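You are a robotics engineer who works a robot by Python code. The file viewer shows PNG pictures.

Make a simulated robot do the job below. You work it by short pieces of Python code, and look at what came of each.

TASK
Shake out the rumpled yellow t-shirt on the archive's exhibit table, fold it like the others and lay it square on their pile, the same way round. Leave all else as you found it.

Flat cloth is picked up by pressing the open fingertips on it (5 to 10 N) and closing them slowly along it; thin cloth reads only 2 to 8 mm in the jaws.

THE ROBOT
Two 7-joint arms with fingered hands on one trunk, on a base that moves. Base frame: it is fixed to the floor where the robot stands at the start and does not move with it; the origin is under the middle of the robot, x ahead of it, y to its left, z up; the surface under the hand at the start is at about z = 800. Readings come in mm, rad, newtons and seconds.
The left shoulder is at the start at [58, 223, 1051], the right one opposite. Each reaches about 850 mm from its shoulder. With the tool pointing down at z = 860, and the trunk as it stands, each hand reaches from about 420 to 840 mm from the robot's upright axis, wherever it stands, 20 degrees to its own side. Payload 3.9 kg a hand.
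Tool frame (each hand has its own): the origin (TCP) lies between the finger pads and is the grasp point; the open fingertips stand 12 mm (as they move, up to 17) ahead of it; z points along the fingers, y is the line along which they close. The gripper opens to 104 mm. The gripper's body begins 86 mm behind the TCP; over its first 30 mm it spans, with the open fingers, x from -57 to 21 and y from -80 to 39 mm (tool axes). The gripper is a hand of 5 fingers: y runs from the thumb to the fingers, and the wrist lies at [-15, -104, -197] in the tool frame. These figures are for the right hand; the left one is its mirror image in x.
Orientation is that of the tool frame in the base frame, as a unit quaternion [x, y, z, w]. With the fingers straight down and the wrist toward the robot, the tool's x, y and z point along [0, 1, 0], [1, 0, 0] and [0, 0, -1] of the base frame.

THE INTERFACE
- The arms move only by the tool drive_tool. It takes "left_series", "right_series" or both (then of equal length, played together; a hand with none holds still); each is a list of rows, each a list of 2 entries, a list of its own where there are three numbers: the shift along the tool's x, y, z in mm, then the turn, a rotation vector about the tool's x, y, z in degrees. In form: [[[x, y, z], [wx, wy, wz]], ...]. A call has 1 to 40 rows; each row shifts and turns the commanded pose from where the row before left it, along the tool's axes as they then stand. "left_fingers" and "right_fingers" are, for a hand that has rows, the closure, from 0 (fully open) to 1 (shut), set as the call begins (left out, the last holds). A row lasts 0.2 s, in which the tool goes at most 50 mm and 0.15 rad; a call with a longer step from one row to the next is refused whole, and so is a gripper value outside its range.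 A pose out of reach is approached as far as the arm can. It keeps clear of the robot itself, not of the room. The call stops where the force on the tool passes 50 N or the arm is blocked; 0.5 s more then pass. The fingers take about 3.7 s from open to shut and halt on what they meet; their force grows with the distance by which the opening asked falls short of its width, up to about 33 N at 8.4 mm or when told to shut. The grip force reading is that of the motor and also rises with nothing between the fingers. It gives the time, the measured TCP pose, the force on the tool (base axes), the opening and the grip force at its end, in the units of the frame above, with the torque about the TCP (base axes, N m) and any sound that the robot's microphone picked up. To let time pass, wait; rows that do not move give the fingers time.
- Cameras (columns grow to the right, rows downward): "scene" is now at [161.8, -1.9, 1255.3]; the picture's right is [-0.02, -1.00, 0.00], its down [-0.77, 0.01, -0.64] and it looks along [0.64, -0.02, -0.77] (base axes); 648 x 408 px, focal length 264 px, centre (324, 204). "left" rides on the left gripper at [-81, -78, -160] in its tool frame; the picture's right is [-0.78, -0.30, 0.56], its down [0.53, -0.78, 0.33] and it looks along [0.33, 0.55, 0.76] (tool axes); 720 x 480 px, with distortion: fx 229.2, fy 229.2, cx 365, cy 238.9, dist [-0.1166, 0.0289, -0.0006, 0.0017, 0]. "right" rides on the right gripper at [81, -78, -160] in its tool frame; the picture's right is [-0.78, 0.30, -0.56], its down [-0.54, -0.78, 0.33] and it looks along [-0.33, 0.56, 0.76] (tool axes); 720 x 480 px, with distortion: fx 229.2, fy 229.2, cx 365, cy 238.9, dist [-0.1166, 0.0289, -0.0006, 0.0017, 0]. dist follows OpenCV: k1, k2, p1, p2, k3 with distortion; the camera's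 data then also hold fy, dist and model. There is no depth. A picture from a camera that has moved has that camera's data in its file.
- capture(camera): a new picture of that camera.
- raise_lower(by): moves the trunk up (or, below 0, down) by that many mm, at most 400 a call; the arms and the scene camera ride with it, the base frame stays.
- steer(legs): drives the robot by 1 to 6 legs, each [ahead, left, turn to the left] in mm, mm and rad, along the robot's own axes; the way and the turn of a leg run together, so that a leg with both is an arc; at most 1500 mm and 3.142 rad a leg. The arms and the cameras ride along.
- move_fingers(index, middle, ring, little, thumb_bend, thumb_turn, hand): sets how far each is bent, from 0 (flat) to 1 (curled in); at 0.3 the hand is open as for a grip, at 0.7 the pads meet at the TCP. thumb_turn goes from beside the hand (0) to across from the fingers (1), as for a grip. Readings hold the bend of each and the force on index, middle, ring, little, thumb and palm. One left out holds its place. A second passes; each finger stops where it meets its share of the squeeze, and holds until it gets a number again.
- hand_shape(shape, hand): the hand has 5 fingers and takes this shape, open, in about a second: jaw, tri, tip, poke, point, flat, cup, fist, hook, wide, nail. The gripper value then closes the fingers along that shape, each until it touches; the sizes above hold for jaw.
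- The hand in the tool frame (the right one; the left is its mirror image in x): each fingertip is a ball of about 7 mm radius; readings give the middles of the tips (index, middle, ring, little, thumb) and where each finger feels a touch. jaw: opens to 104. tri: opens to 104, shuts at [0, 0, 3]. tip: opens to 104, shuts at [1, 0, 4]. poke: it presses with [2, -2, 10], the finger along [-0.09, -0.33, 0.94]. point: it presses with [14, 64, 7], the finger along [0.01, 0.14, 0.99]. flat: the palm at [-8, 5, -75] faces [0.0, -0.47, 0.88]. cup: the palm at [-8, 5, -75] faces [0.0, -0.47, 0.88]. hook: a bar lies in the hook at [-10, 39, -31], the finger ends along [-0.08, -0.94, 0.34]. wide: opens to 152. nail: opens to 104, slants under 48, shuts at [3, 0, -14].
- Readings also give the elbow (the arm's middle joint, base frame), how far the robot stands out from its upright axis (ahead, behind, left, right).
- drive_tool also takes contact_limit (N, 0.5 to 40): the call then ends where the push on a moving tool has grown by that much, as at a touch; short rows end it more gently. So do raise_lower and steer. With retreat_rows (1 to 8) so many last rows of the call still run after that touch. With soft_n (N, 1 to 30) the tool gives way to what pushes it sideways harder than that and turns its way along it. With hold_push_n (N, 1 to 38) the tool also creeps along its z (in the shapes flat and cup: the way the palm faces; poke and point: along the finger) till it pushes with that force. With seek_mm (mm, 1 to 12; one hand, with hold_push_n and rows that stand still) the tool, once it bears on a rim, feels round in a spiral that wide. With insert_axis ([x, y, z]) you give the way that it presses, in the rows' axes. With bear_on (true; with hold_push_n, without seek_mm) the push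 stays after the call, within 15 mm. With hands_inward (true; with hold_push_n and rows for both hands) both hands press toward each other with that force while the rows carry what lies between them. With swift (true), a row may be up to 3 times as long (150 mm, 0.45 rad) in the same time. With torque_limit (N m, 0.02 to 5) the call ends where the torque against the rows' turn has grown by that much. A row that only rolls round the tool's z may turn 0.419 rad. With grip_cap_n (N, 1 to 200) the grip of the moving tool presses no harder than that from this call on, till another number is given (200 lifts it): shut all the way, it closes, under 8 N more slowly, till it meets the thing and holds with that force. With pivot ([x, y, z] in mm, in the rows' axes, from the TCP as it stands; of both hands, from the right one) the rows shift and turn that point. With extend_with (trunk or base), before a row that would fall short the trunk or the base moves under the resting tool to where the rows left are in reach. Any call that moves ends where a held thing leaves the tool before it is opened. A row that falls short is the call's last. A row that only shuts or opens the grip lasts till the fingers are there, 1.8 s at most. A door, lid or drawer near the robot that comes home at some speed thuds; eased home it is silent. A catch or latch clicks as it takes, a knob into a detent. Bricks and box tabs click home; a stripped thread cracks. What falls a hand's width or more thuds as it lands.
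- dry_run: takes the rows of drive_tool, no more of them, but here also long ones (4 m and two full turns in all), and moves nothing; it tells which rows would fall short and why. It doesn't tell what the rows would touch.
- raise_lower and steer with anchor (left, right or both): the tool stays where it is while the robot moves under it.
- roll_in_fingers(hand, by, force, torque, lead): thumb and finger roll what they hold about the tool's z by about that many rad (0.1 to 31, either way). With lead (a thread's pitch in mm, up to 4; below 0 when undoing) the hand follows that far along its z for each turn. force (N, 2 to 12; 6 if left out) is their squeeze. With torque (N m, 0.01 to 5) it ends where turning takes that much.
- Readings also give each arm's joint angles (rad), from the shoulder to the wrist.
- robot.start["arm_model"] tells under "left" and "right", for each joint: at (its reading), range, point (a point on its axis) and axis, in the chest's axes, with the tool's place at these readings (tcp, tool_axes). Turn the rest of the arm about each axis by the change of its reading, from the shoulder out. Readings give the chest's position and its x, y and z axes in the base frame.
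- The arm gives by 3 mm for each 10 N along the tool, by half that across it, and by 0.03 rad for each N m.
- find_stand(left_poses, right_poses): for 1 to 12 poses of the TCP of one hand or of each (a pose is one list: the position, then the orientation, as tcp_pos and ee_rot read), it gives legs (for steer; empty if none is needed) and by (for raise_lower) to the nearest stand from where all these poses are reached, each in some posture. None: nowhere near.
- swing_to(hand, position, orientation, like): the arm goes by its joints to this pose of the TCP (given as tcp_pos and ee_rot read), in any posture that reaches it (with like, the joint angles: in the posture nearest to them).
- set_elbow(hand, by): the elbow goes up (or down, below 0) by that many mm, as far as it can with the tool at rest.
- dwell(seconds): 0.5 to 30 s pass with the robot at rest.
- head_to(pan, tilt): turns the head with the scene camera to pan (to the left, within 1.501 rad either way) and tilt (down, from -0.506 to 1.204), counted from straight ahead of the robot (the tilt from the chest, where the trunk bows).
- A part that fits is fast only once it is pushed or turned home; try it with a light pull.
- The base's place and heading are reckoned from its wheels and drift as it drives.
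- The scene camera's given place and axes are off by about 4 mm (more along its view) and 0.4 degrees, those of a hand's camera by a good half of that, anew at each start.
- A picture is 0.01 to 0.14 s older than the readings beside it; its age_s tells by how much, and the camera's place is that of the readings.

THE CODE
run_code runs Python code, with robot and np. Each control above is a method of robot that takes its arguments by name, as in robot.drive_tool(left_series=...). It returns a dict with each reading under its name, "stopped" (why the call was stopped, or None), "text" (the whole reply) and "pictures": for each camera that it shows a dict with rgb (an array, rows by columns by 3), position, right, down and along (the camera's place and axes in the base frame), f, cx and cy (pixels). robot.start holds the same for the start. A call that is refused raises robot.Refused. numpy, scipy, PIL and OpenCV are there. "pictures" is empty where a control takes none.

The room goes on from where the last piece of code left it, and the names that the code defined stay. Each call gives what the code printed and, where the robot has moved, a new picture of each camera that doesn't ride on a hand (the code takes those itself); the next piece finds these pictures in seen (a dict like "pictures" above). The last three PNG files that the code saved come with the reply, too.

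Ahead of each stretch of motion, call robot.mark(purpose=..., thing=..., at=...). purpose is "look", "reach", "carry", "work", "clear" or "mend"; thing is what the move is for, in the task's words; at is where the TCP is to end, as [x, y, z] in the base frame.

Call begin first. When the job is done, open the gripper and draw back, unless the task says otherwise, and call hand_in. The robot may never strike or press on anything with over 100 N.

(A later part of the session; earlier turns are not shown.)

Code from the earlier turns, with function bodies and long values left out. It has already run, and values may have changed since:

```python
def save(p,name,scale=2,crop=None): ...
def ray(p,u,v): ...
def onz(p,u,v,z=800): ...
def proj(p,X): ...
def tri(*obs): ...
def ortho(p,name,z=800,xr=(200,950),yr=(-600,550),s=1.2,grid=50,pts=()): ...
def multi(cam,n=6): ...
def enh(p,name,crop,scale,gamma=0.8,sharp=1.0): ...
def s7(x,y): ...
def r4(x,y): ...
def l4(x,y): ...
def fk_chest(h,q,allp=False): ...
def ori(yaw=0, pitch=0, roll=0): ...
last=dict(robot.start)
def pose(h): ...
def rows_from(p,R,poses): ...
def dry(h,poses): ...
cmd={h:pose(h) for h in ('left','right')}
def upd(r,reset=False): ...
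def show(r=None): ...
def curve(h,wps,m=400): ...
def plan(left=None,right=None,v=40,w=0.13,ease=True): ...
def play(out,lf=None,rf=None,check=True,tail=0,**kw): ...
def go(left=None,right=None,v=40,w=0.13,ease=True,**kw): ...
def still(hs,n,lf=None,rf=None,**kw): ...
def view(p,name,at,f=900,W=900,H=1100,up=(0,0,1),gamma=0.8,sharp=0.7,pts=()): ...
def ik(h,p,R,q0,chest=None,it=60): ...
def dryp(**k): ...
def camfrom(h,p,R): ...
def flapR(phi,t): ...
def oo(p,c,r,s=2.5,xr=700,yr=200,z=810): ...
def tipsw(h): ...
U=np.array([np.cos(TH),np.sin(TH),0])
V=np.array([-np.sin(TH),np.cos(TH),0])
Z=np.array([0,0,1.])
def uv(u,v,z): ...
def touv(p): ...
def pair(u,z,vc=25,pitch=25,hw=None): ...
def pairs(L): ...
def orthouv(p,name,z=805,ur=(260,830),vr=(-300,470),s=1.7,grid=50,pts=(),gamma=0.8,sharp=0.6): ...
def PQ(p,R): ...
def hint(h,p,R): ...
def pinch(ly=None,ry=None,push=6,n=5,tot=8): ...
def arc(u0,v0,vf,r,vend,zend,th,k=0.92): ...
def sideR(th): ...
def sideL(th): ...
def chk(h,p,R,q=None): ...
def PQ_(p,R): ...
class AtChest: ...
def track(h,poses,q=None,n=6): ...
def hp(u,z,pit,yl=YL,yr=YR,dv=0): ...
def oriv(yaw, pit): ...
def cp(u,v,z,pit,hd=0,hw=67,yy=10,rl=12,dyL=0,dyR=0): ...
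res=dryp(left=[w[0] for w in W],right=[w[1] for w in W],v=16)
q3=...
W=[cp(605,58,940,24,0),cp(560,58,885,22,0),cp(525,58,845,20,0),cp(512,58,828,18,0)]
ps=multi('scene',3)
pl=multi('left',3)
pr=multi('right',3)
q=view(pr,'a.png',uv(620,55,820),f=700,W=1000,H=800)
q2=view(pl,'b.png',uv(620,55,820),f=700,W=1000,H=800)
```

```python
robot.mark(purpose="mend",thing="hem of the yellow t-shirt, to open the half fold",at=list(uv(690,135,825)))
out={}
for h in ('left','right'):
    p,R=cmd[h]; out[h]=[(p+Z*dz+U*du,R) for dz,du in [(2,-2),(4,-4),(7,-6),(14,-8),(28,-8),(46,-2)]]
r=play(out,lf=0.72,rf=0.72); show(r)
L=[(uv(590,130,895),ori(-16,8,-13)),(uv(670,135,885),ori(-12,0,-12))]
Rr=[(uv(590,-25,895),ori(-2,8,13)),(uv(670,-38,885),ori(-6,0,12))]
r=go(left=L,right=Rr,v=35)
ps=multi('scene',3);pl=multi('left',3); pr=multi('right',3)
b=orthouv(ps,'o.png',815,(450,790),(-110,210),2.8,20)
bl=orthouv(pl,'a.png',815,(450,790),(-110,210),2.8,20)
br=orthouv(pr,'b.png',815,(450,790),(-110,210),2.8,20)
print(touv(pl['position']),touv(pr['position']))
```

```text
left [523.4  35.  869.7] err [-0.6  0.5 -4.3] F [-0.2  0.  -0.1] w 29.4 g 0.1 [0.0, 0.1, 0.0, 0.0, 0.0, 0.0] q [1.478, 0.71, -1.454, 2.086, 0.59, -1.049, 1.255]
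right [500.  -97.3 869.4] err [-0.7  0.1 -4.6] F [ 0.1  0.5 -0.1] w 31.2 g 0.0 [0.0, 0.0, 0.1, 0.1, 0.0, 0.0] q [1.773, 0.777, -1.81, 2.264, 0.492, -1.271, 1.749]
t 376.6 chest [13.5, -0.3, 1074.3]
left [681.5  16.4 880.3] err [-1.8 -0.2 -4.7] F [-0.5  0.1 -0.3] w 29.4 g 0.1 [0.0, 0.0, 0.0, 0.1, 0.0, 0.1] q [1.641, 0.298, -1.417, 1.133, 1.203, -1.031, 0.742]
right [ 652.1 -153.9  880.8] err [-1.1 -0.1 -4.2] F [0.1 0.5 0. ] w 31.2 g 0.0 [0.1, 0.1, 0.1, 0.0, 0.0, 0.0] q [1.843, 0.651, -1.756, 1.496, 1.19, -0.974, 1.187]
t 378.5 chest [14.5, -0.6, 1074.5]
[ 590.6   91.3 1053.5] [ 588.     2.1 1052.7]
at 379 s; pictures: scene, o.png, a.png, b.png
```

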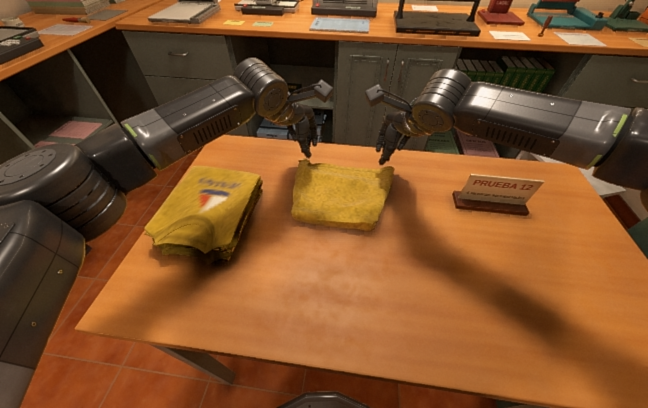

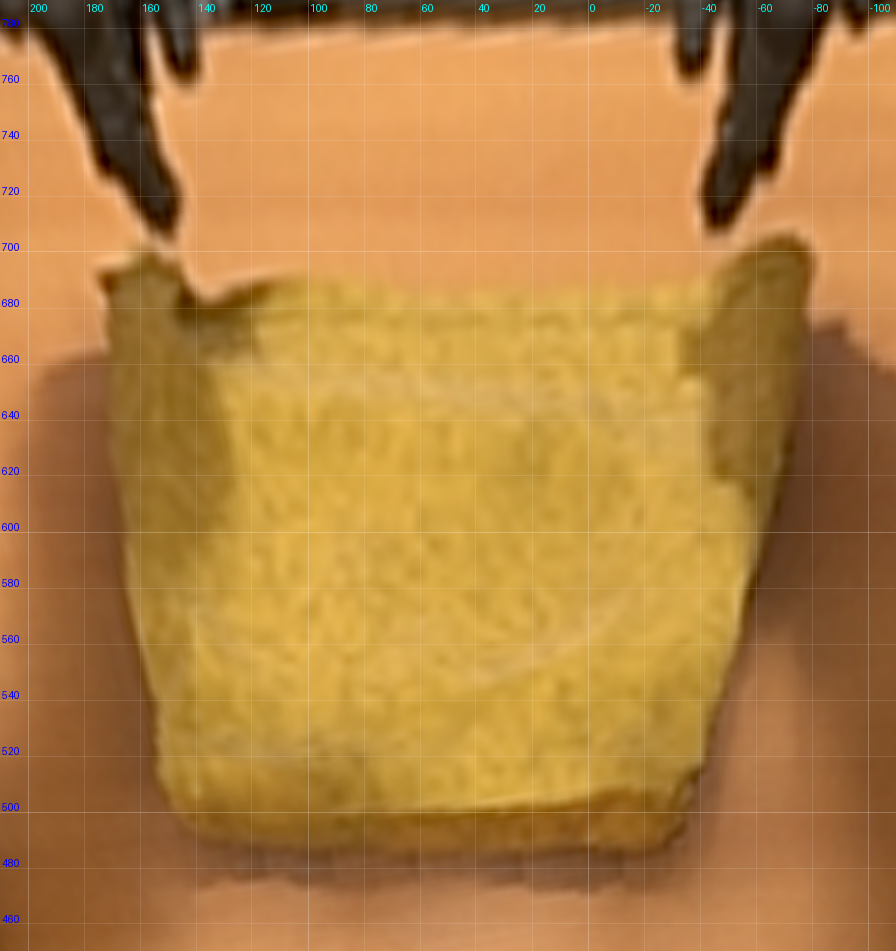

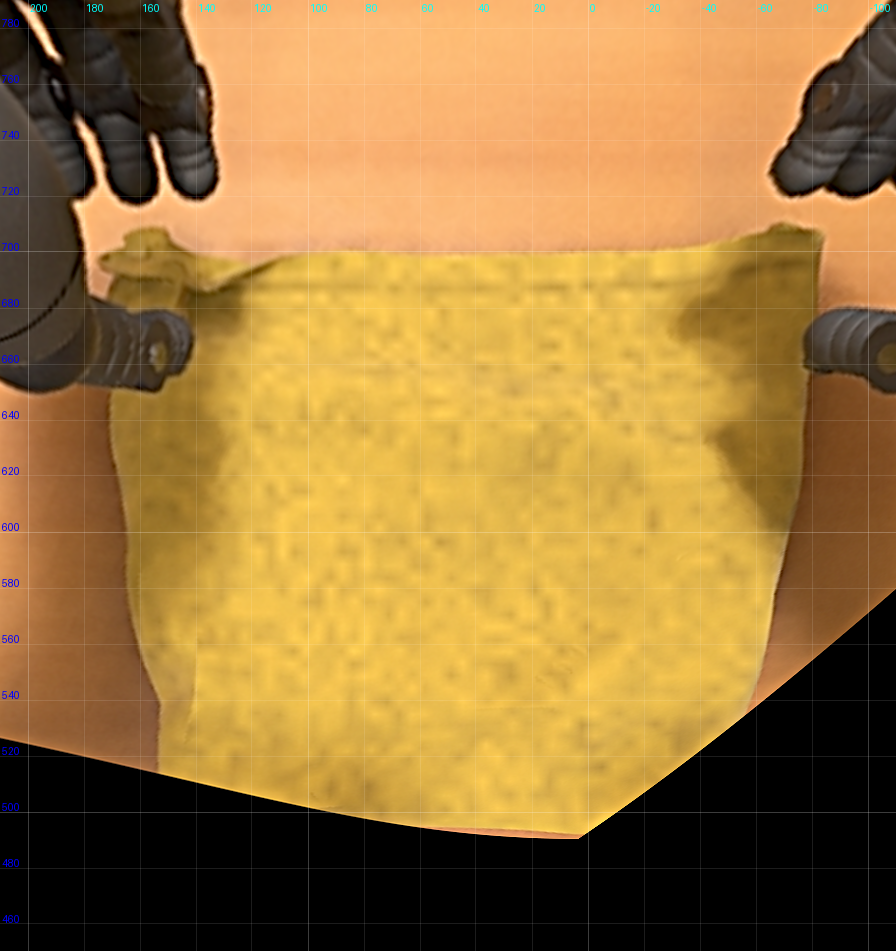

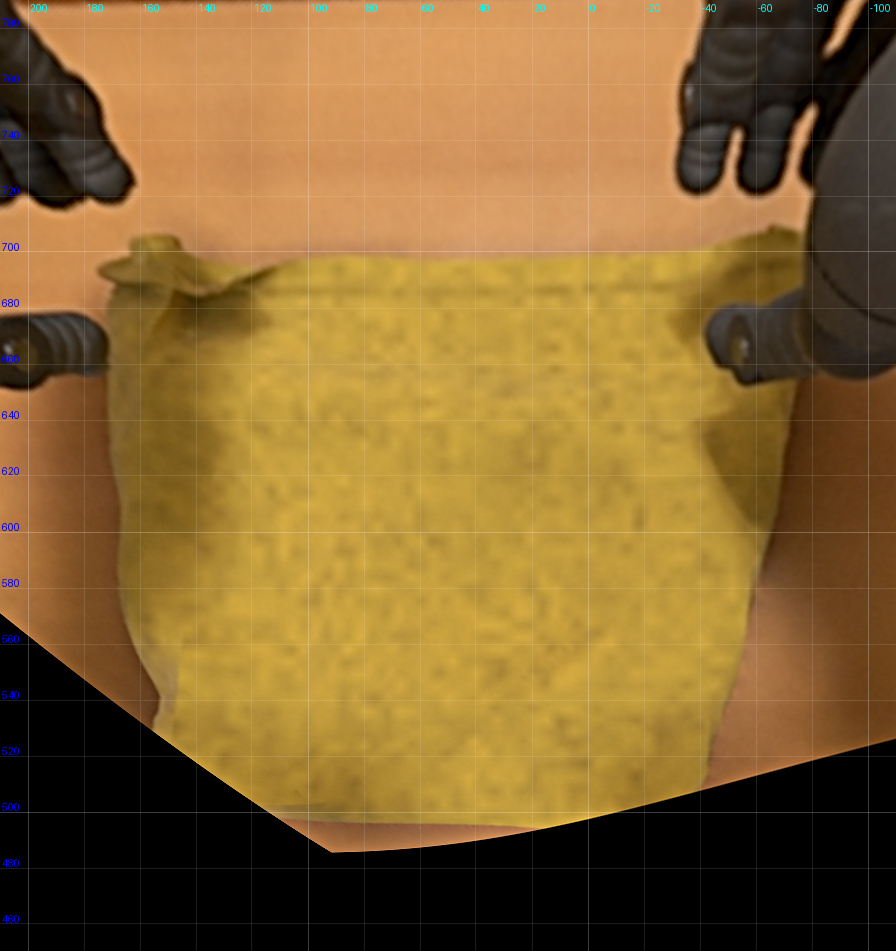

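```python
HL,HR=ori(-9-5,-3,-13),ori(-9+5,-3,13)
r=go(left=[(uv(694,120,858),HL),(uv(698,116,834),HL)],right=[(uv(694,-28,858),HR),(uv(699,-24,834),HR)],v=14)
r=go(left=[(uv(698,116,812),HL)],right=[(uv(699,-24,812),HR)],v=3,ease=False,contact_limit=4)
r=still(['left','right'],3,hold_push_n=6)
tl=[touv(t) for t in tipsw('left')]; tr=[touv(t) for t in tipsw('right')]
print(np.round(tl),np.round(tr))
rows=[[[0,-11/5,1/5],[0,0,0]]]*5+[[[0,0,0],[0,0,0]]]*4
r=robot.drive_tool(left_series=rows,right_series=rows,left_fingers=1.0,right_fingers=1.0,hold_push_n=6); upd(r,True); show(r)
G={h:touv(pose(h)[0]) for h in cmd}; print(G)
r=go(left=[(uv(684,G['left'][1],845),HL),(uv(668,G['left'][1],890),HL)],right=[(uv(685,G['right'][1],845),HR),(uv(668,G['right'][1],890),HR)],v=16)
ps=multi('scene',3);pl=multi('left',3); pr=multi('right',3)
q=view(pr,'a.png',uv(660,50,850),f=600,W=1000,H=800,up=(1,0,0.3))
q2=view(pl,'b.png',uv(660,40,850),f=600,W=1000,H=800,up=(1,0,0.3))
```

```text
left [707.   -6.3 829.3] err [-0.5  0.7 -4.7] F [-0.4  0.2 -0.1] w 29.4 g 0.0 [0.0, 0.1, 0.0, 0.0, 0.1, 0.0] q [1.567, 0.122, -1.382, 0.791, 1.283, -0.962, 0.494]
right [ 683.2 -145.4  829.1] err [-1.  -0.4 -4.9] F [0.2 0.5 0.2] w 31.2 g 0.1 [0.0, 0.0, 0.0, 0.0, 0.1, 0.0] q [1.723, 0.546, -1.73, 1.255, 1.281, -0.878, 0.995]
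t 380.0 chest [15.0, -0.8, 1074.5]
STOPPED stopped in row 8 (left hand): the force on the tool changed by as much as was asked; the commanded pose now lies on the row's line, as far along as the tool got
left [707.   -6.6 815. ] err [0. 0. 0.] F [-0.3 -0.2  1.4] w 29.4 g 0.0 [0.1, 0.9, 0.1, 0.0, 0.1, 0.0] q [1.543, 0.113, -1.379, 0.775, 1.269, -0.941, 0.485]
right [ 684.1 -145.7  815.4] err [0. 0. 0.] F [ 0.  -0.3  2.8] w 30.4 g 0.1 [0.0, 1.6, 1.1, 0.0, 0.0, 0.1] q [1.71, 0.538, -1.758, 1.241, 1.272, -0.843, 1.007]
t 382.1 chest [14.5, -0.9, 1074.5]
left [706.7  -6.9 814.7] err [0. 0. 0.] F [0.6 0.5 5.4] w 29.4 g 0.0 [0.0, 4.4, 1.0, 0.0, 0.1, 0.0] q [1.539, 0.115, -1.381, 0.778, 1.262, -0.935, 0.49]
right [ 683.6 -145.7  815.4] err [0. 0. 0.] F [ 0.7 -0.4  4.7] w 30.4 g 0.1 [0.0, 3.4, 1.2, 0.0, 0.0, 0.0] q [1.709, 0.538, -1.758, 1.244, 1.265, -0.841, 1.012]
t 383.3 chest [13.7, -0.7, 1074.7]
[[718. 107. 811.]
 [718. 124. 807.]
 [721. 141. 807.]
 [725. 158. 815.]
 [675. 117. 812.]] [[719. -16. 812.]
 [721. -31. 808.]
 [722. -50. 808.]
 [727. -65. 817.]
 [676. -27. 815.]]
left [695.4  -3.9 813.5] err [0. 0. 0.] F [-0.3  0.1  4.7] w 0.0 g 32.5 [0.0, 1.4, 0.2, 0.1, 0.0, 0.0] q [1.532, 0.162, -1.388, 0.876, 1.239, -0.948, 0.552]
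right [ 672.6 -143.6  813.2] err [0. 0. 0.] F [1.8 0.3 5. ] w 0.0 g 32.9 [0.0, 0.1, 2.9, 0.0, 0.1, 0.1] q [1.709, 0.56, -1.761, 1.304, 1.234, -0.85, 1.056]
t 385.6 chest [13.8, -0.6, 1074.6]
{'left': array([685.5, 116.9, 813.5]), 'right': array([687.3, -24.6, 813.2])}
left [678.3  -1.4 888.1] err [ 0.1 -0.5 -1.9] F [ 0.  -0.1 -0.4] w 0.0 g 14.4 [0.0, 0.0, 0.1, 0.1, 0.1, 0.1] q [1.628, 0.234, -1.34, 1.047, 1.243, -1.094, 0.649]
right [ 653.1 -140.7  886.6] err [-0.5 -0.5 -3.4] F [0.1 0.4 0.1] w 0.0 g 3.0 [0.0, 0.1, 0.0, 0.1, 0.1, 0.0] q [1.84, 0.616, -1.724, 1.431, 1.3, -0.988, 1.075]
t 387.3 chest [15.0, -0.8, 1074.2]
at 391 s; pictures: scene, a.png, b.png
```

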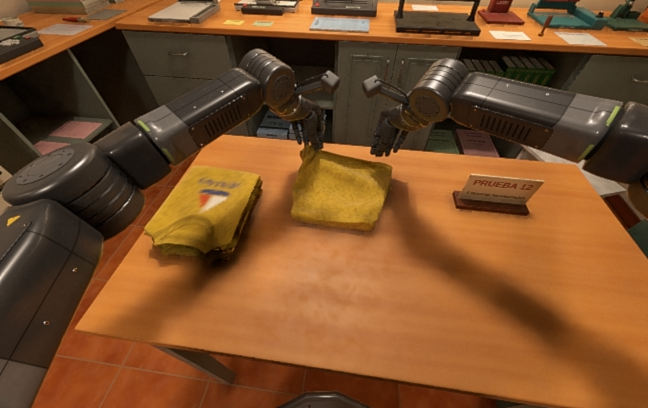

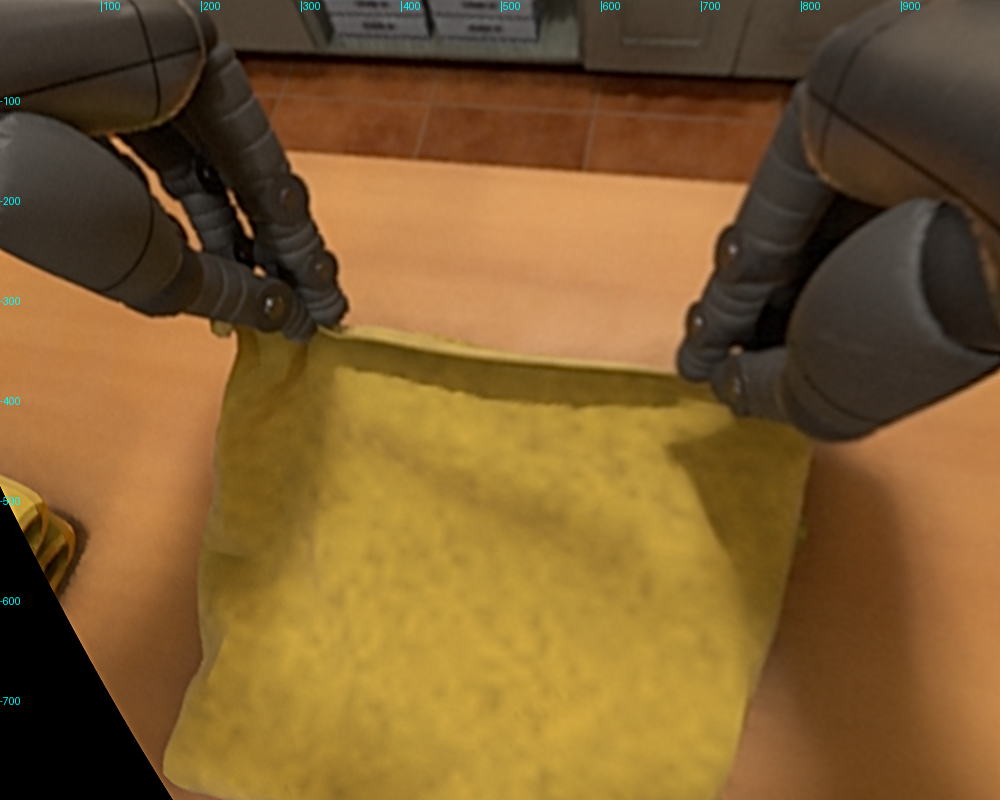

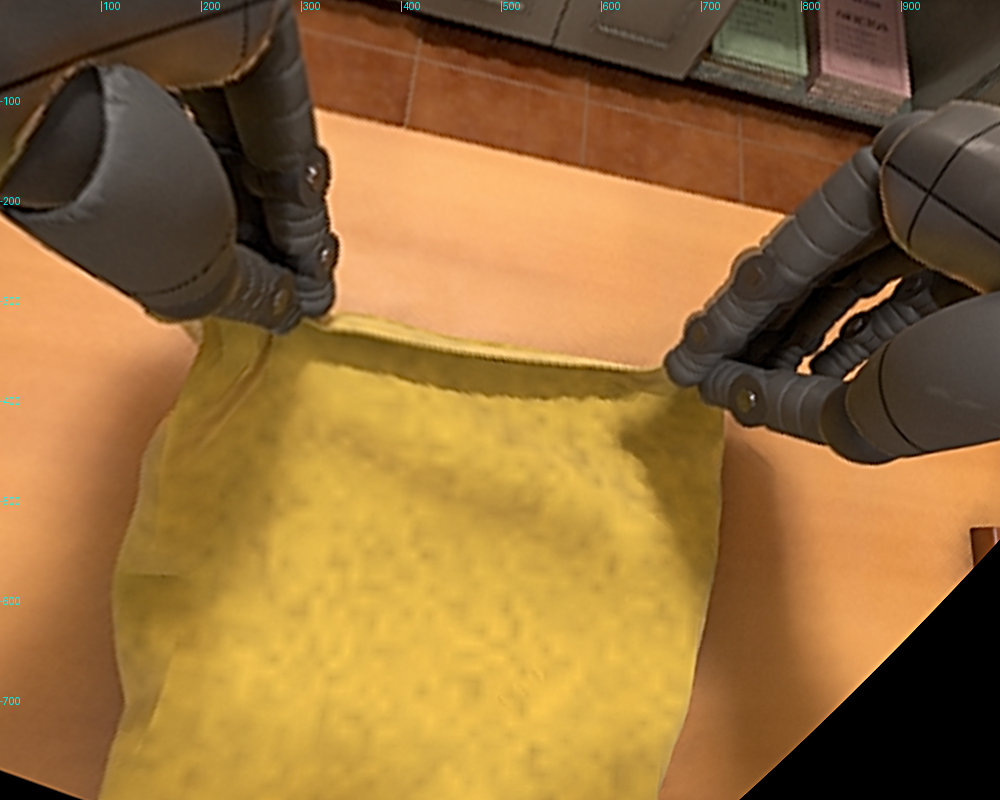

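```python
q3=view(ps,'c.png',uv(640,40,840),f=2000,W=1100,H=800)
q=view(pr,'a.png',uv(680,0,850),f=1100,W=1000,H=700,up=(1,0,0.3))
q2=view(pl,'b.png',uv(680,0,850),f=1100,W=1000,H=700,up=(1,0,0.3))
print(last['left_fingertips'],last['left_finger_force'])
```

```text
[[-8.5, 3.6, 3.5], [11.7, 2.4, 4.8], [26.9, -0.7, 0.0], [42.2, 2.4, -11.7], [1.8, -1.9, 2.9]] 14.4
at 391 s; pictures: c.png, a.png, b.png
```

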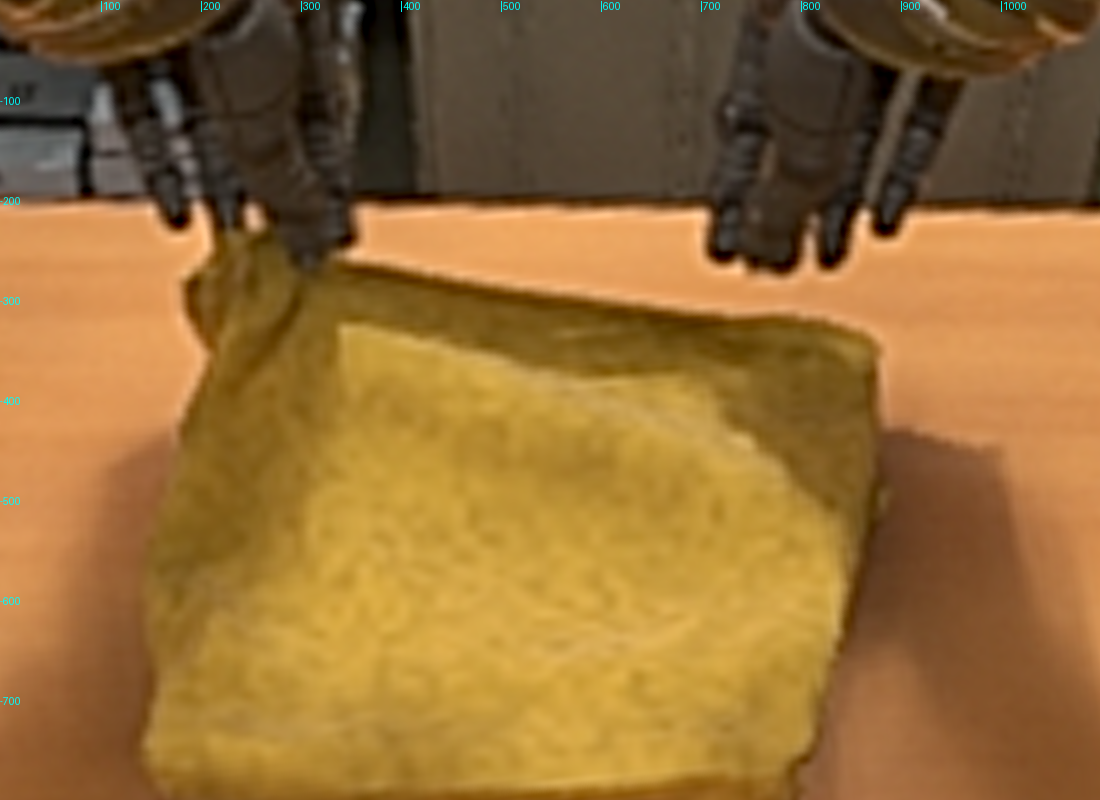

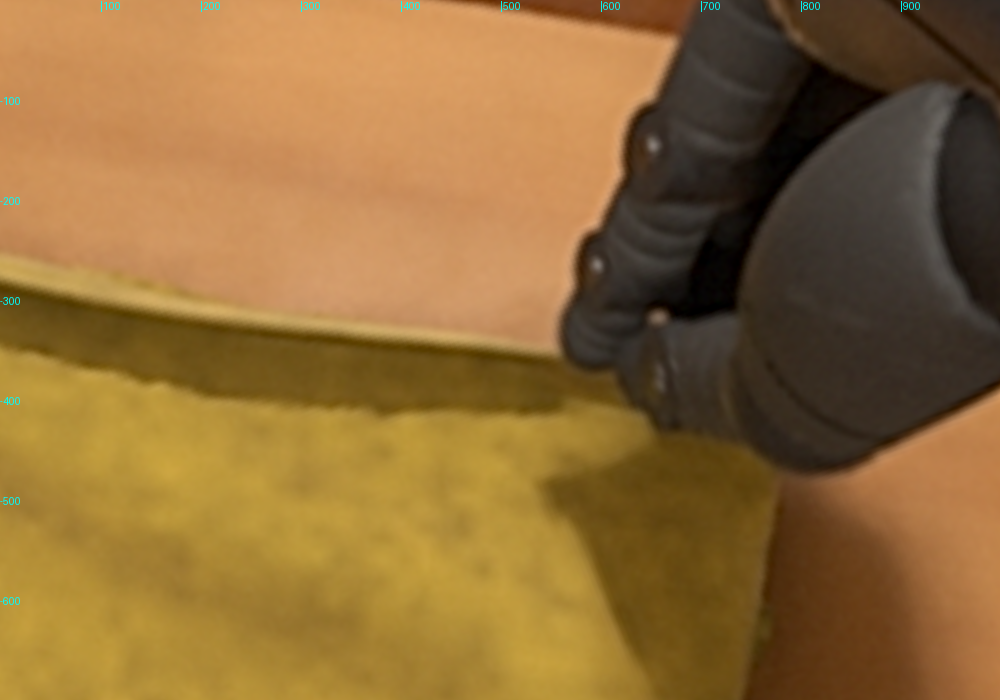

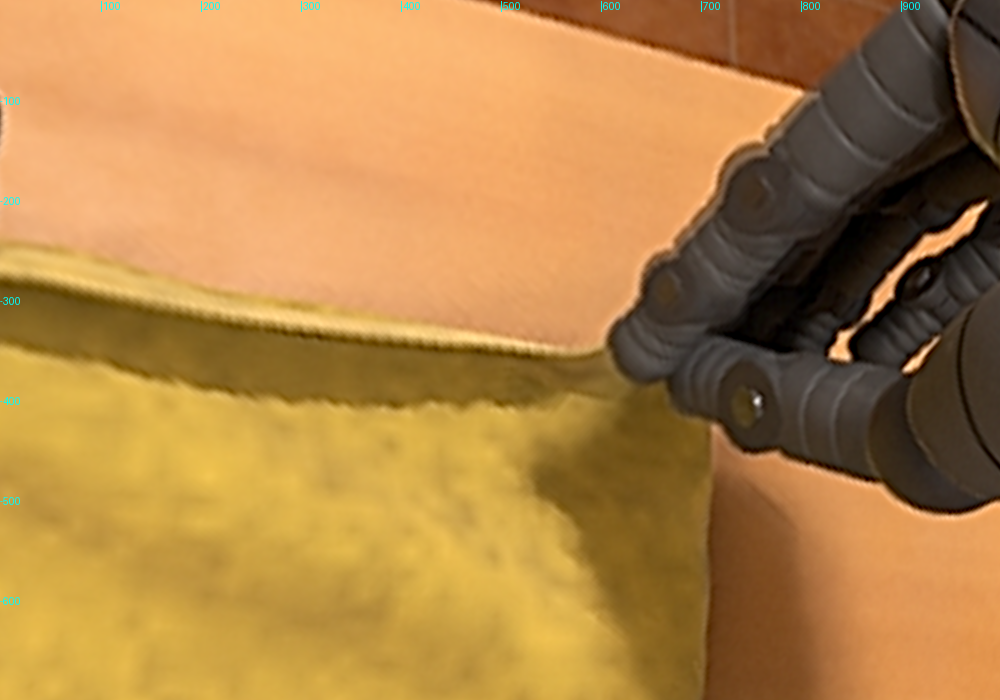

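```python
def onv(p,c,r_,v):
    o,d=ray(p,c,r_); t=(v-o@V)/(d@V); return o+t*d
def edge_uz(obs):
    # intersect rays in the u-z plane (for an edge that runs along v)
    A=np.zeros((2,2));b=np.zeros(2);R=[]
    for p,c,r_ in obs:
        o,d=ray(p,c,r_); o2=np.array([o@U,o[2]]); d2=np.array([d@U,d[2]]); n=np.linalg.norm(d2); d2/=n; M=np.eye(2)-np.outer(d2,d2); A+=M;b+=M@o2;R.append((o,d,o2,d2,n))
    X=np.linalg.solve(A,b); return X.round(1),[round(float((o+d*((X-o2)@d2)/n)@V)) for o,d,o2,d2,n in R]
print(edge_uz([(q3,745,316),(q,550,352)]))
print(edge_uz([(q3,560,292),(q,200,318)]))
print('band foot',edge_uz([(q3,700,372),(q,500,412)]))
```

```text
(array([685.4, 840.3]), [-26, -11])
(array([671.9, 859.9]), [38, 59])
band foot (array([675.8, 822.7]), [-11, -3])
at 391 s; pictures: none, as the robot has not moved
```

```python
r=go(right=[(uv(678,-25,872),HR),(uv(684,-25,845),HR),(uv(684,-25,824),HR)],v=12,rf=0.72)
rows=[[[0,-8/5,0],[0,0,0]]]*5+[[[0,0,0],[0,0,0]]]*3
r=robot.drive_tool(right_series=rows,right_fingers=1.0); upd(r); cmd['right']=pose('right'); show(r)
r=go(right=[(uv(674,-25,850),HR),(uv(666,-25,888),HR)],v=16)
ps=multi('scene',3)
q3=view(ps,'c.png',uv(640,40,840),f=2000,W=1100,H=800)
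```

```text
left [678.3  -1.3 887.9] err [ 0.1 -0.4 -2.1] F [ 0.   0.  -0.2] w 0.0 g 14.7 [0.0, 0.1, 0.0, 0.1, 0.1, 0.1] q [1.63, 0.234, -1.34, 1.049, 1.243, -1.096, 0.649]
right [ 668.9 -143.3  820.5] err [-0.4  0.1 -3.5] F [0.1 0.5 0.1] w 28.3 g 0.0 [0.0, 0.1, 0.0, 0.0, 0.0, 0.1] q [1.73, 0.574, -1.763, 1.333, 1.241, -0.864, 1.07]
t 395.1 chest [15.2, -0.7, 1073.7]
left [678.3  -1.3 887.9] err [ 0.1 -0.4 -2.1] F [ 0.2  0.  -0.3] w 0.0 g 15.4 [0.0, 0.0, 0.0, 0.0, 0.0, 0.1] q [1.63, 0.234, -1.34, 1.047, 1.243, -1.096, 0.649]
right [ 661.2 -142.8  821.5] err [0. 0. 0.] F [0.1 0.4 0.1] w 0.0 g 32.7 [0.0, 0.1, 0.0, 0.0, 0.0, 0.1] q [1.735, 0.592, -1.765, 1.375, 1.223, -0.876, 1.098]
t 397.4 chest [15.1, -0.7, 1073.7]
left [678.3  -1.2 887.7] err [ 0.1 -0.3 -2.3] F [ 0.   0.1 -0.2] w 0.0 g 15.0 [0.1, 0.1, 0.0, 0.0, 0.0, 0.1] q [1.628, 0.234, -1.34, 1.045, 1.243, -1.094, 0.648]
right [ 651.2 -140.8  887.2] err [-0.3 -0.5 -0.8] F [-0.1  0.4 -0.3] w 0.0 g 33.3 [0.0, 0.0, 0.1, 0.1, 0.1, 0.1] q [1.838, 0.627, -1.721, 1.445, 1.297, -0.977, 1.077]
t 399.0 chest [14.8, -0.7, 1074.2]
at 399 s; pictures: scene, c.png
```

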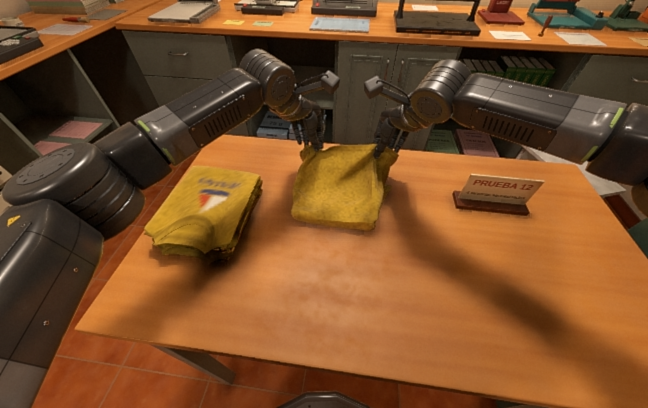

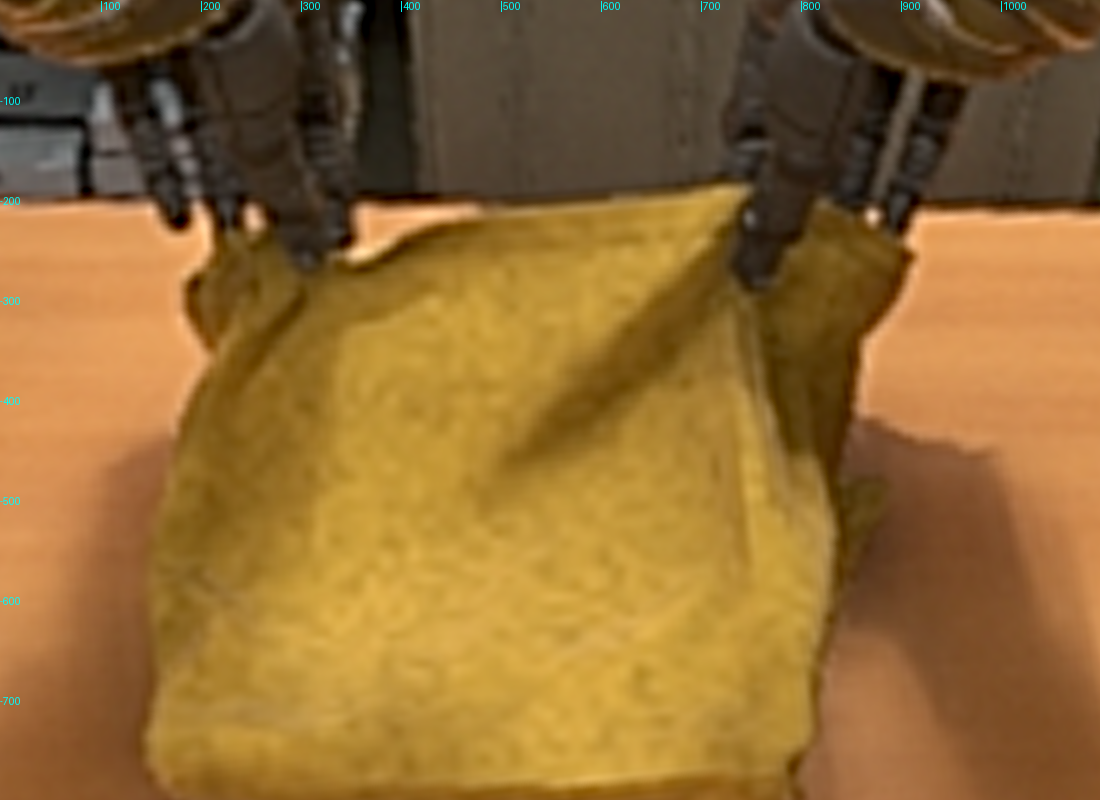

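```python
tests={'left':[('hem end',uv(275,117,825),ori(-35,-15,-8)),('hem side',uv(292,175,813),ori(-100,0,0)),('hem in',uv(292,85,825),ori(-100,15,0)),('shoulder',uv(668,115,815),ori(-12,-3,-14)),('sleeve',uv(600,60,818),ori(-60,0,0))],
'right':[('hem end',uv(297,-25,825),ori(20,-15,8)),('hem side',uv(292,-85,813),ori(80,0,0)),('hem in',uv(292,5,825),ori(80,15,0)),('shoulder',uv(668,-30,815),ori(-6,-3,14)),('sleeve',uv(600,20,818),ori(45,0,0))]}
for zc in (1150,1185,1220):
    with AtChest(zc):
        for h in tests:
            print(zc,h,[(n,)+(lambda o:(o[0][3],o[1]))(track(h,[cmd[h],(uv(500,60 if h=='left' else -30,900),R),(p,R)])[-1]) for n,p,R in tests[h]])
```

```text
1150 left [('hem end', 2.33, 0.0), ('hem side', 2.09, 0.0), ('hem in', 2.07, 0.0), ('shoulder', 0.69, 0.0), ('sleeve', 0.96, 0.0)]
1150 right [('hem end', 2.39, 0.0), ('hem side', 2.36, 0.0), ('hem in', 2.29, 0.0), ('shoulder', 1.19, 0.0), ('sleeve', 1.31, 0.0)]
1185 left [('hem end', 2.25, 0.0), ('hem side', 2.0, 0.0), ('hem in', 1.97, 0.0), ('shoulder', 0.44, 0.0), ('sleeve', 0.82, 0.0)]
1185 right [('hem end', 2.31, 0.0), ('hem side', 2.26, 0.0), ('hem in', 2.19, 0.0), ('shoulder', 1.07, 0.0), ('sleeve', 1.2, 0.0)]
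1220 left [('hem end', 2.16, 0.0), ('hem side', 1.9, 0.0), ('hem in', 1.87, 0.0), ('shoulder', 0.03, 0.06), ('sleeve', 0.63, 0.0)]
1220 right [('hem end', 2.22, 0.0), ('hem side', 2.16, 0.0), ('hem in', 2.09, 0.0), ('shoulder', 0.93, 0.0), ('sleeve', 1.08, 0.0)]
at 399 s; pictures: none, as the robot has not moved
```

```python
r=go(left=[(uv(625,117,905),HL),(uv(575,117,905),ori(-18,-3,-12))],right=[(uv(615,-25,895),HR),(uv(565,-25,890),ori(0,-3,12))],v=22)
r=robot.raise_lower(by=75); upd(r,True); show(r)
L=[(uv(480,117,990),ori(-24,-6,-10)),(uv(385,117,950),ori(-30,-10,-9)),(uv(315,117,885),ori(-34,-14,-8)),(uv(285,117,840),ori(-35,-15,-8))]
Rr=[(uv(480,-25,972),ori(6,-6,10)),(uv(395,-25,935),ori(12,-10,9)),(uv(335,-25,880),ori(17,-14,8)),(uv(306,-25,840),ori(18,-15,8))]
res=dryp(left=L,right=Rr,v=22); print(res)
if res[1][0].startswith('every') and last['left_finger_force']>8:
    r=go(left=L,right=Rr,v=22)
ps=multi('scene',3);pl=multi('left',3); pr=multi('right',3)
b=orthouv(ps,'o.png',805,(200,780),(-180,300),1.8,50)
q=view(pr,'a.png',uv(420,50,810),f=500,W=1000,H=800)
q2=view(pl,'b.png',uv(420,40,810),f=500,W=1000,H=800)
```

```text
left [586.1  15.  903. ] err [-0.5 -0.4 -2. ] F [-0.1 -0.1  0.1] w 0.0 g 14.9 [0.1, 0.0, 0.1, 0.0, 0.0, 0.0] q [1.63, 0.461, -1.354, 1.548, 1.21, -1.187, 0.855]
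right [ 551.8 -123.2  889.7] err [-0.3 -0.5 -0.3] F [0.2 0.4 0. ] w 0.0 g 32.8 [0.0, 0.0, 0.0, 0.0, 0.0, 0.0] q [1.883, 0.773, -1.737, 1.868, 1.189, -1.065, 1.286]
t 401.1 chest [14.2, -0.6, 1074.7]
left [587.4  14.8 976.5] err [0. 0. 0.] F [-0.2 -0.1 -0.2] w 0.0 g 15.1 [0.1, 0.1, 0.0, 0.0, 0.1, 0.0] q [1.288, 0.314, -0.949, 1.431, 0.96, -1.396, 0.646]
right [ 552.6 -123.8  963.3] err [0. 0. 0.] F [ 0.1  0.6 -0.3] w 0.0 g 32.8 [0.0, 0.0, 0.0, 0.1, 0.0, 0.0] q [1.299, 0.675, -1.091, 1.768, 0.97, -1.377, 1.033]
t 402.8 chest [-10.4, -0.7, 1151.6]
(16, ['every row is in reach', ('left', [0.86, 0.69, -1.12, 2.31, 0.89, -1.51, 0.81], np.float64(0.0)), ('right', [1.01, 0.76, -1.33, 2.39, 0.81, -1.49, 1.24], np.float64(0.0))])
left [299.8  64.  842.5] err [-1.2 -1.7  2.5] F [ 0.1 -0.3  0.2] w 0.0 g 15.3 [0.1, 0.0, 0.0, 0.1, 0.1, 0.0] q [0.843, 0.674, -1.1, 2.32, 0.89, -1.531, 0.81]
right [296.2 -76.5 841.3] err [-0.8  1.3  1.3] F [0.1 0.6 0. ] w 0.0 g 33.3 [0.0, 0.0, 0.1, 0.0, 0.1, 0.0] q [1.0, 0.754, -1.311, 2.393, 0.81, -1.499, 1.236]
t 407.8 chest [-12.7, -0.1, 1151.8]
at 408 s; pictures: scene, o.png, a.png, b.png
```

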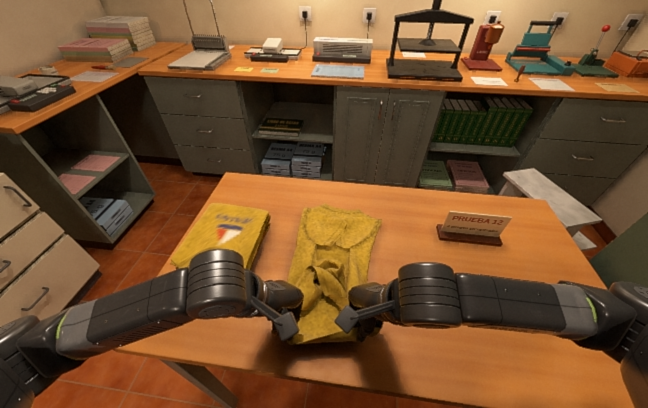

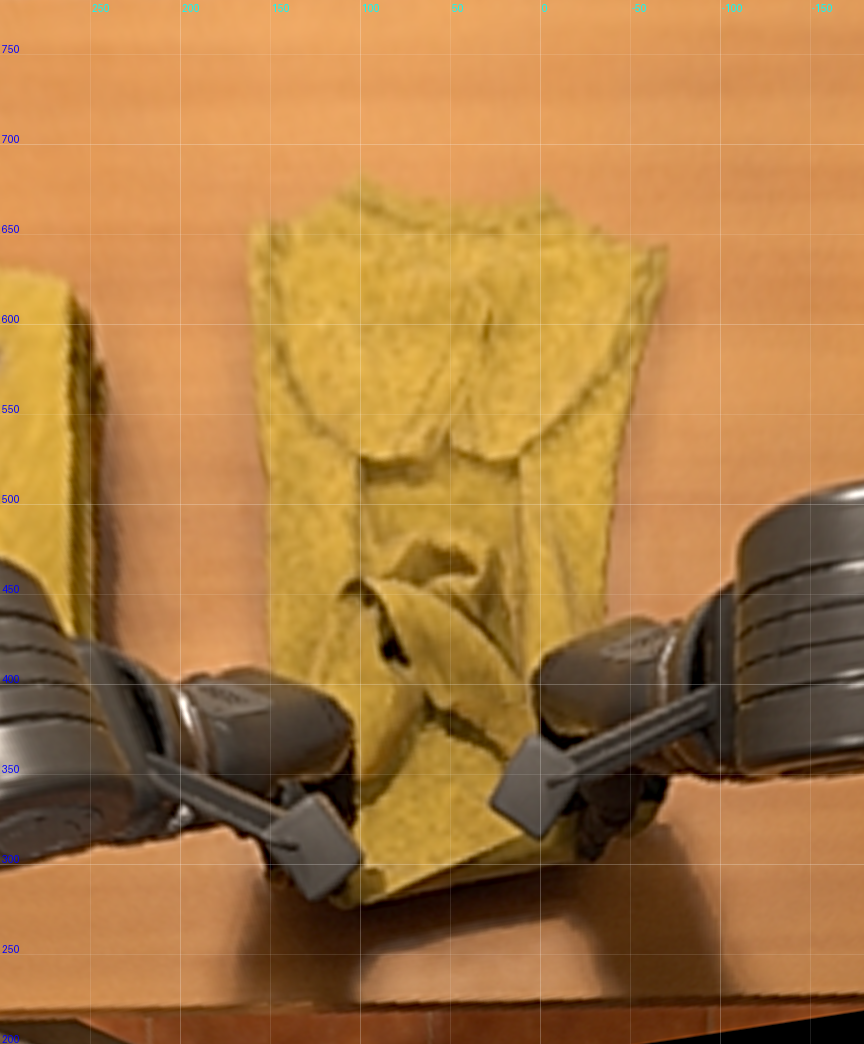

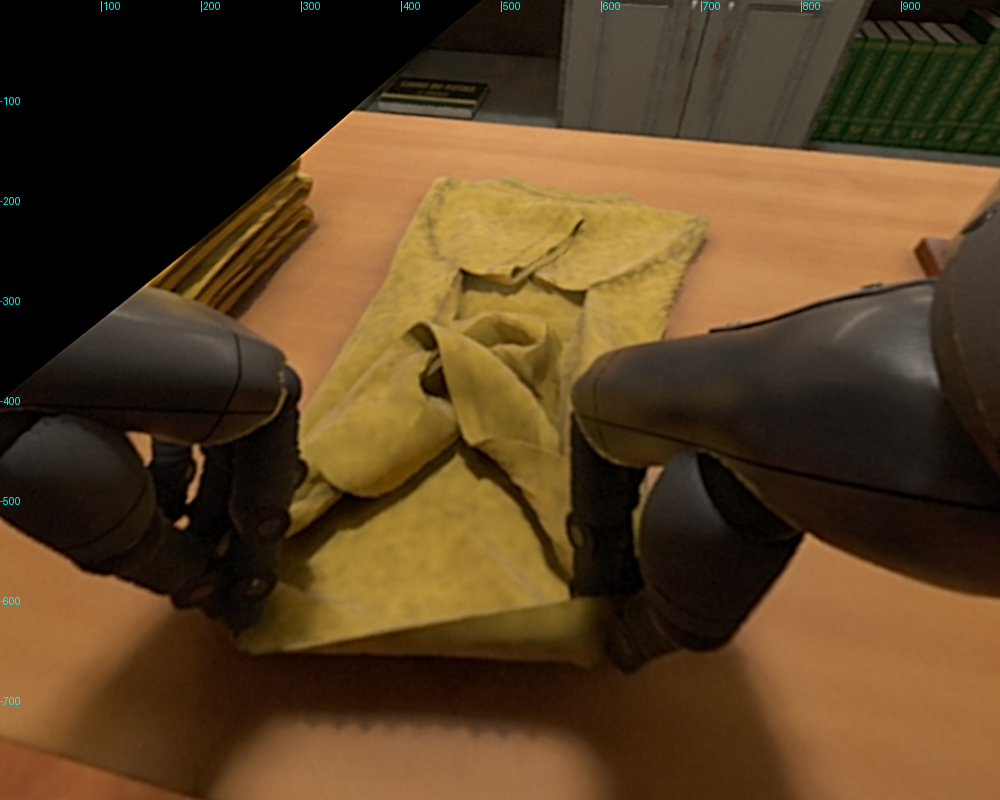

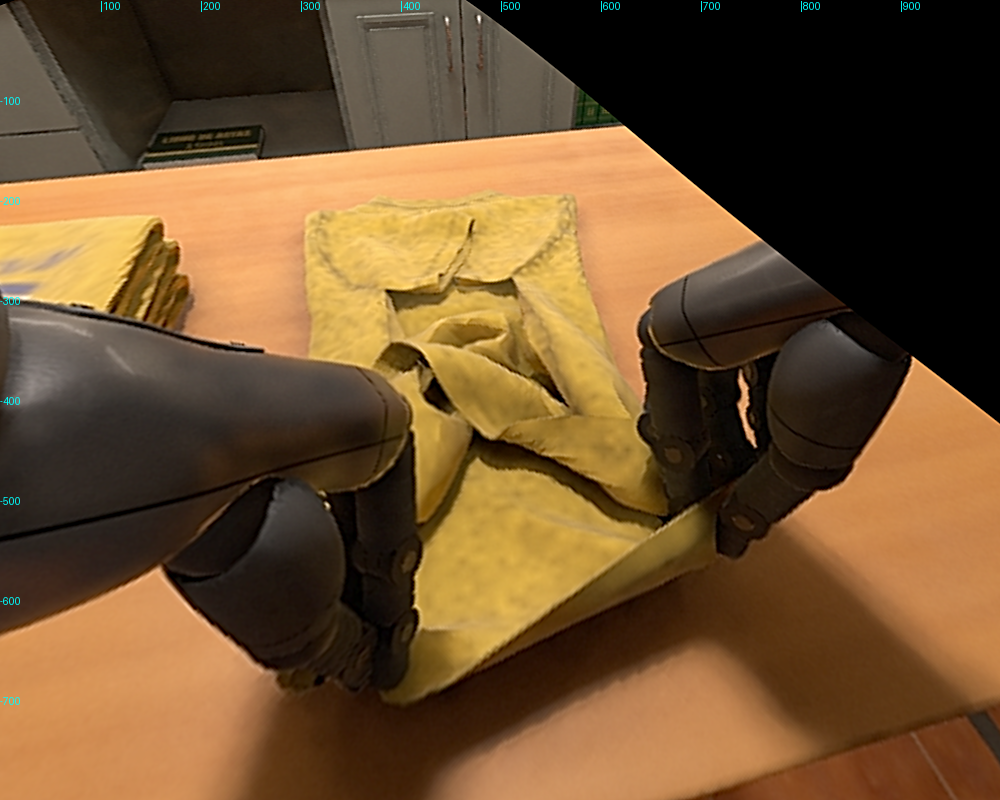

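```python
r=go(left=[(uv(279,119,826),ori(-35,-12,-8))],right=[(uv(298,-27,826),ori(18,-12,8))],v=8,ease=False)
out={}
for h,k in (('left',0.5),('right',1.0)):
    p,R=cmd[h]; out[h]=[(p+Z*dz+U*du*k,R) for dz,du in [(0,-4),(0,-9),(0,-15),(1,-22),(4,-27),(12,-28),(28,-22)]]
r=play(out,lf=0.78,rf=0.78); show(r)
r=go(left=[(uv(300,135,895),ori(-40,-10,-8))],right=[(uv(310,-50,895),ori(22,-10,8))],v=22,lf=0.7,rf=0.7)
ps=multi('scene',5);pl=multi('left',4); pr=multi('right',4)
b=orthouv(ps,'o.png',815,(220,700),(-120,220),2.4,20)
q=view(pr,'a.png',uv(390,50,820),f=900,W=1100,H=900)
q2=view(pl,'b.png',uv(390,50,820),f=900,W=1100,H=900)
```

```text
left [293.9  67.2 829.4] err [-1.5 -1.5  3.4] F [ 0.1 -0.4  0.1] w 0.0 g 14.9 [0.0, 0.1, 0.1, 0.0, 0.1, 0.1] q [0.787, 0.714, -1.117, 2.351, 0.805, -1.468, 0.805]
right [287.7 -77.3 827.6] err [-1.1  1.   1.6] F [0.3 0.7 0.1] w 0.0 g 32.6 [0.1, 0.1, 0.1, 0.0, 0.0, 0.0] q [0.946, 0.771, -1.351, 2.428, 0.684, -1.477, 1.258]
t 408.8 chest [-13.0, -0.1, 1151.8]
DRY: right hand would fall short: row 7 (row 7: joint 4 at its end (1 is at the shoulder); short by 18.0 mm and 0.0 rad; the last pose is in reach with the trunk moved by 50.0 mm; with extend_with the robot looks for a place from which the rows are in reach)
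left fingertips at the last pose, as now bent (base frame): [[279.0, 62.0, 855.0], [293.0, 75.0, 848.0], [298.0, 91.0, 853.0], [312.0, 103.0, 862.0], [284.0, 72.0, 854.0]]
right fingertips at the last pose, as now bent (base frame): [[266.0, -65.0, 852.0], [271.0, -78.0, 850.0], [275.0, -100.0, 851.0], [284.0, -114.0, 861.0], [262.0, -74.0, 853.0]]
Traceback (most recent call last):
  File "code133", line 5, in <module>
    r=play(out,lf=0.78,rf=0.78); show(r)
  File "code6", line 50, in play
    if not t.startswith('every'): print('DRY:',t); raise RuntimeError('not in reach')
                                                   ^^^^^^^^^^^^^^^^^^^^^^^^^^^^^^^^^^
RuntimeError: not in reach
at 409 s; pictures: scene
```

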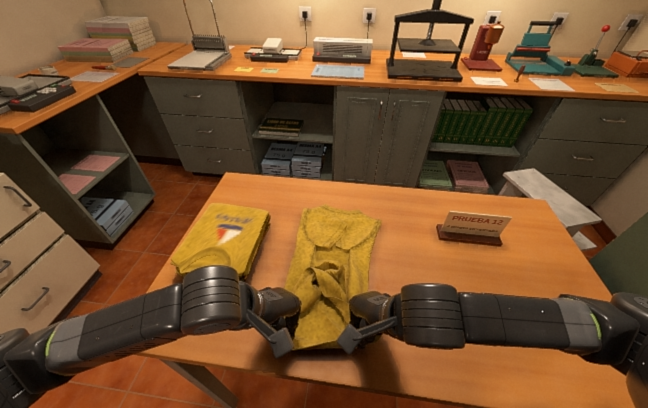

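```python
out={}
st=[(0,-4,-13),(0,-9,-14),(0,-14,-16),(1,-19,-18),(4,-22,-19),(12,-21,-19),(28,-12,-17)]
p,R=cmd['left']; out['left']=[(p+Z*dz+U*du*0.5,R) for dz,du,pt in st]
p,R=cmd['right']; out['right']=[(p+Z*dz+U*du,ori(18,pt,8)) for dz,du,pt in st]
r=play(out,lf=0.78,rf=0.78); show(r)
r=go(left=[(uv(305,135,895),ori(-40,-10,-8))],right=[(uv(320,-50,895),ori(22,-12,8))],v=22,lf=0.7,rf=0.7)
ps=multi('scene',5);pl=multi('left',4); pr=multi('right',4)
b=orthouv(ps,'o.png',815,(220,700),(-120,220),2.4,20)
q=view(pr,'a.png',uv(390,50,820),f=900,W=1100,H=900)
q2=view(pl,'b.png',uv(390,50,820),f=900,W=1100,H=900)
```

```text
left [288.1  69.  856.8] err [-1.4 -0.8  2.8] F [-0.2  0.  -0.3] w 21.6 g 0.0 [0.0, 0.0, 0.0, 0.1, 0.0, 0.0] q [0.833, 0.709, -1.077, 2.407, 0.873, -1.539, 0.843]
right [276.3 -75.6 855.4] err [-0.7  0.7  1.4] F [-0.1  0.6 -0.1] w 22.9 g 0.1 [0.0, 0.0, 0.0, 0.0, 0.0, 0.0] q [1.028, 0.733, -1.302, 2.445, 0.873, -1.571, 1.283]
t 410.7 chest [-12.8, -0.2, 1151.7]
left [323.4  79.1 897.4] err [-0.4 -0.9  2.4] F [-0.1 -0.1  0. ] w 29.2 g 0.0 [0.0, 0.1, 0.0, 0.1, 0.0, 0.0] q [0.937, 0.735, -0.977, 2.337, 1.065, -1.517, 0.693]
right [ 305.6 -103.9  896.4] err [-0.9  0.9  1.4] F [ 0.   0.6 -0.1] w 30.8 g 0.1 [0.0, 0.0, 0.0, 0.1, 0.0, 0.0] q [1.098, 0.873, -1.19, 2.464, 0.995, -1.484, 1.126]
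t 412.2 chest [-12.6, -0.2, 1151.7]
at 413 s; pictures: scene, o.png, a.png, b.png
```

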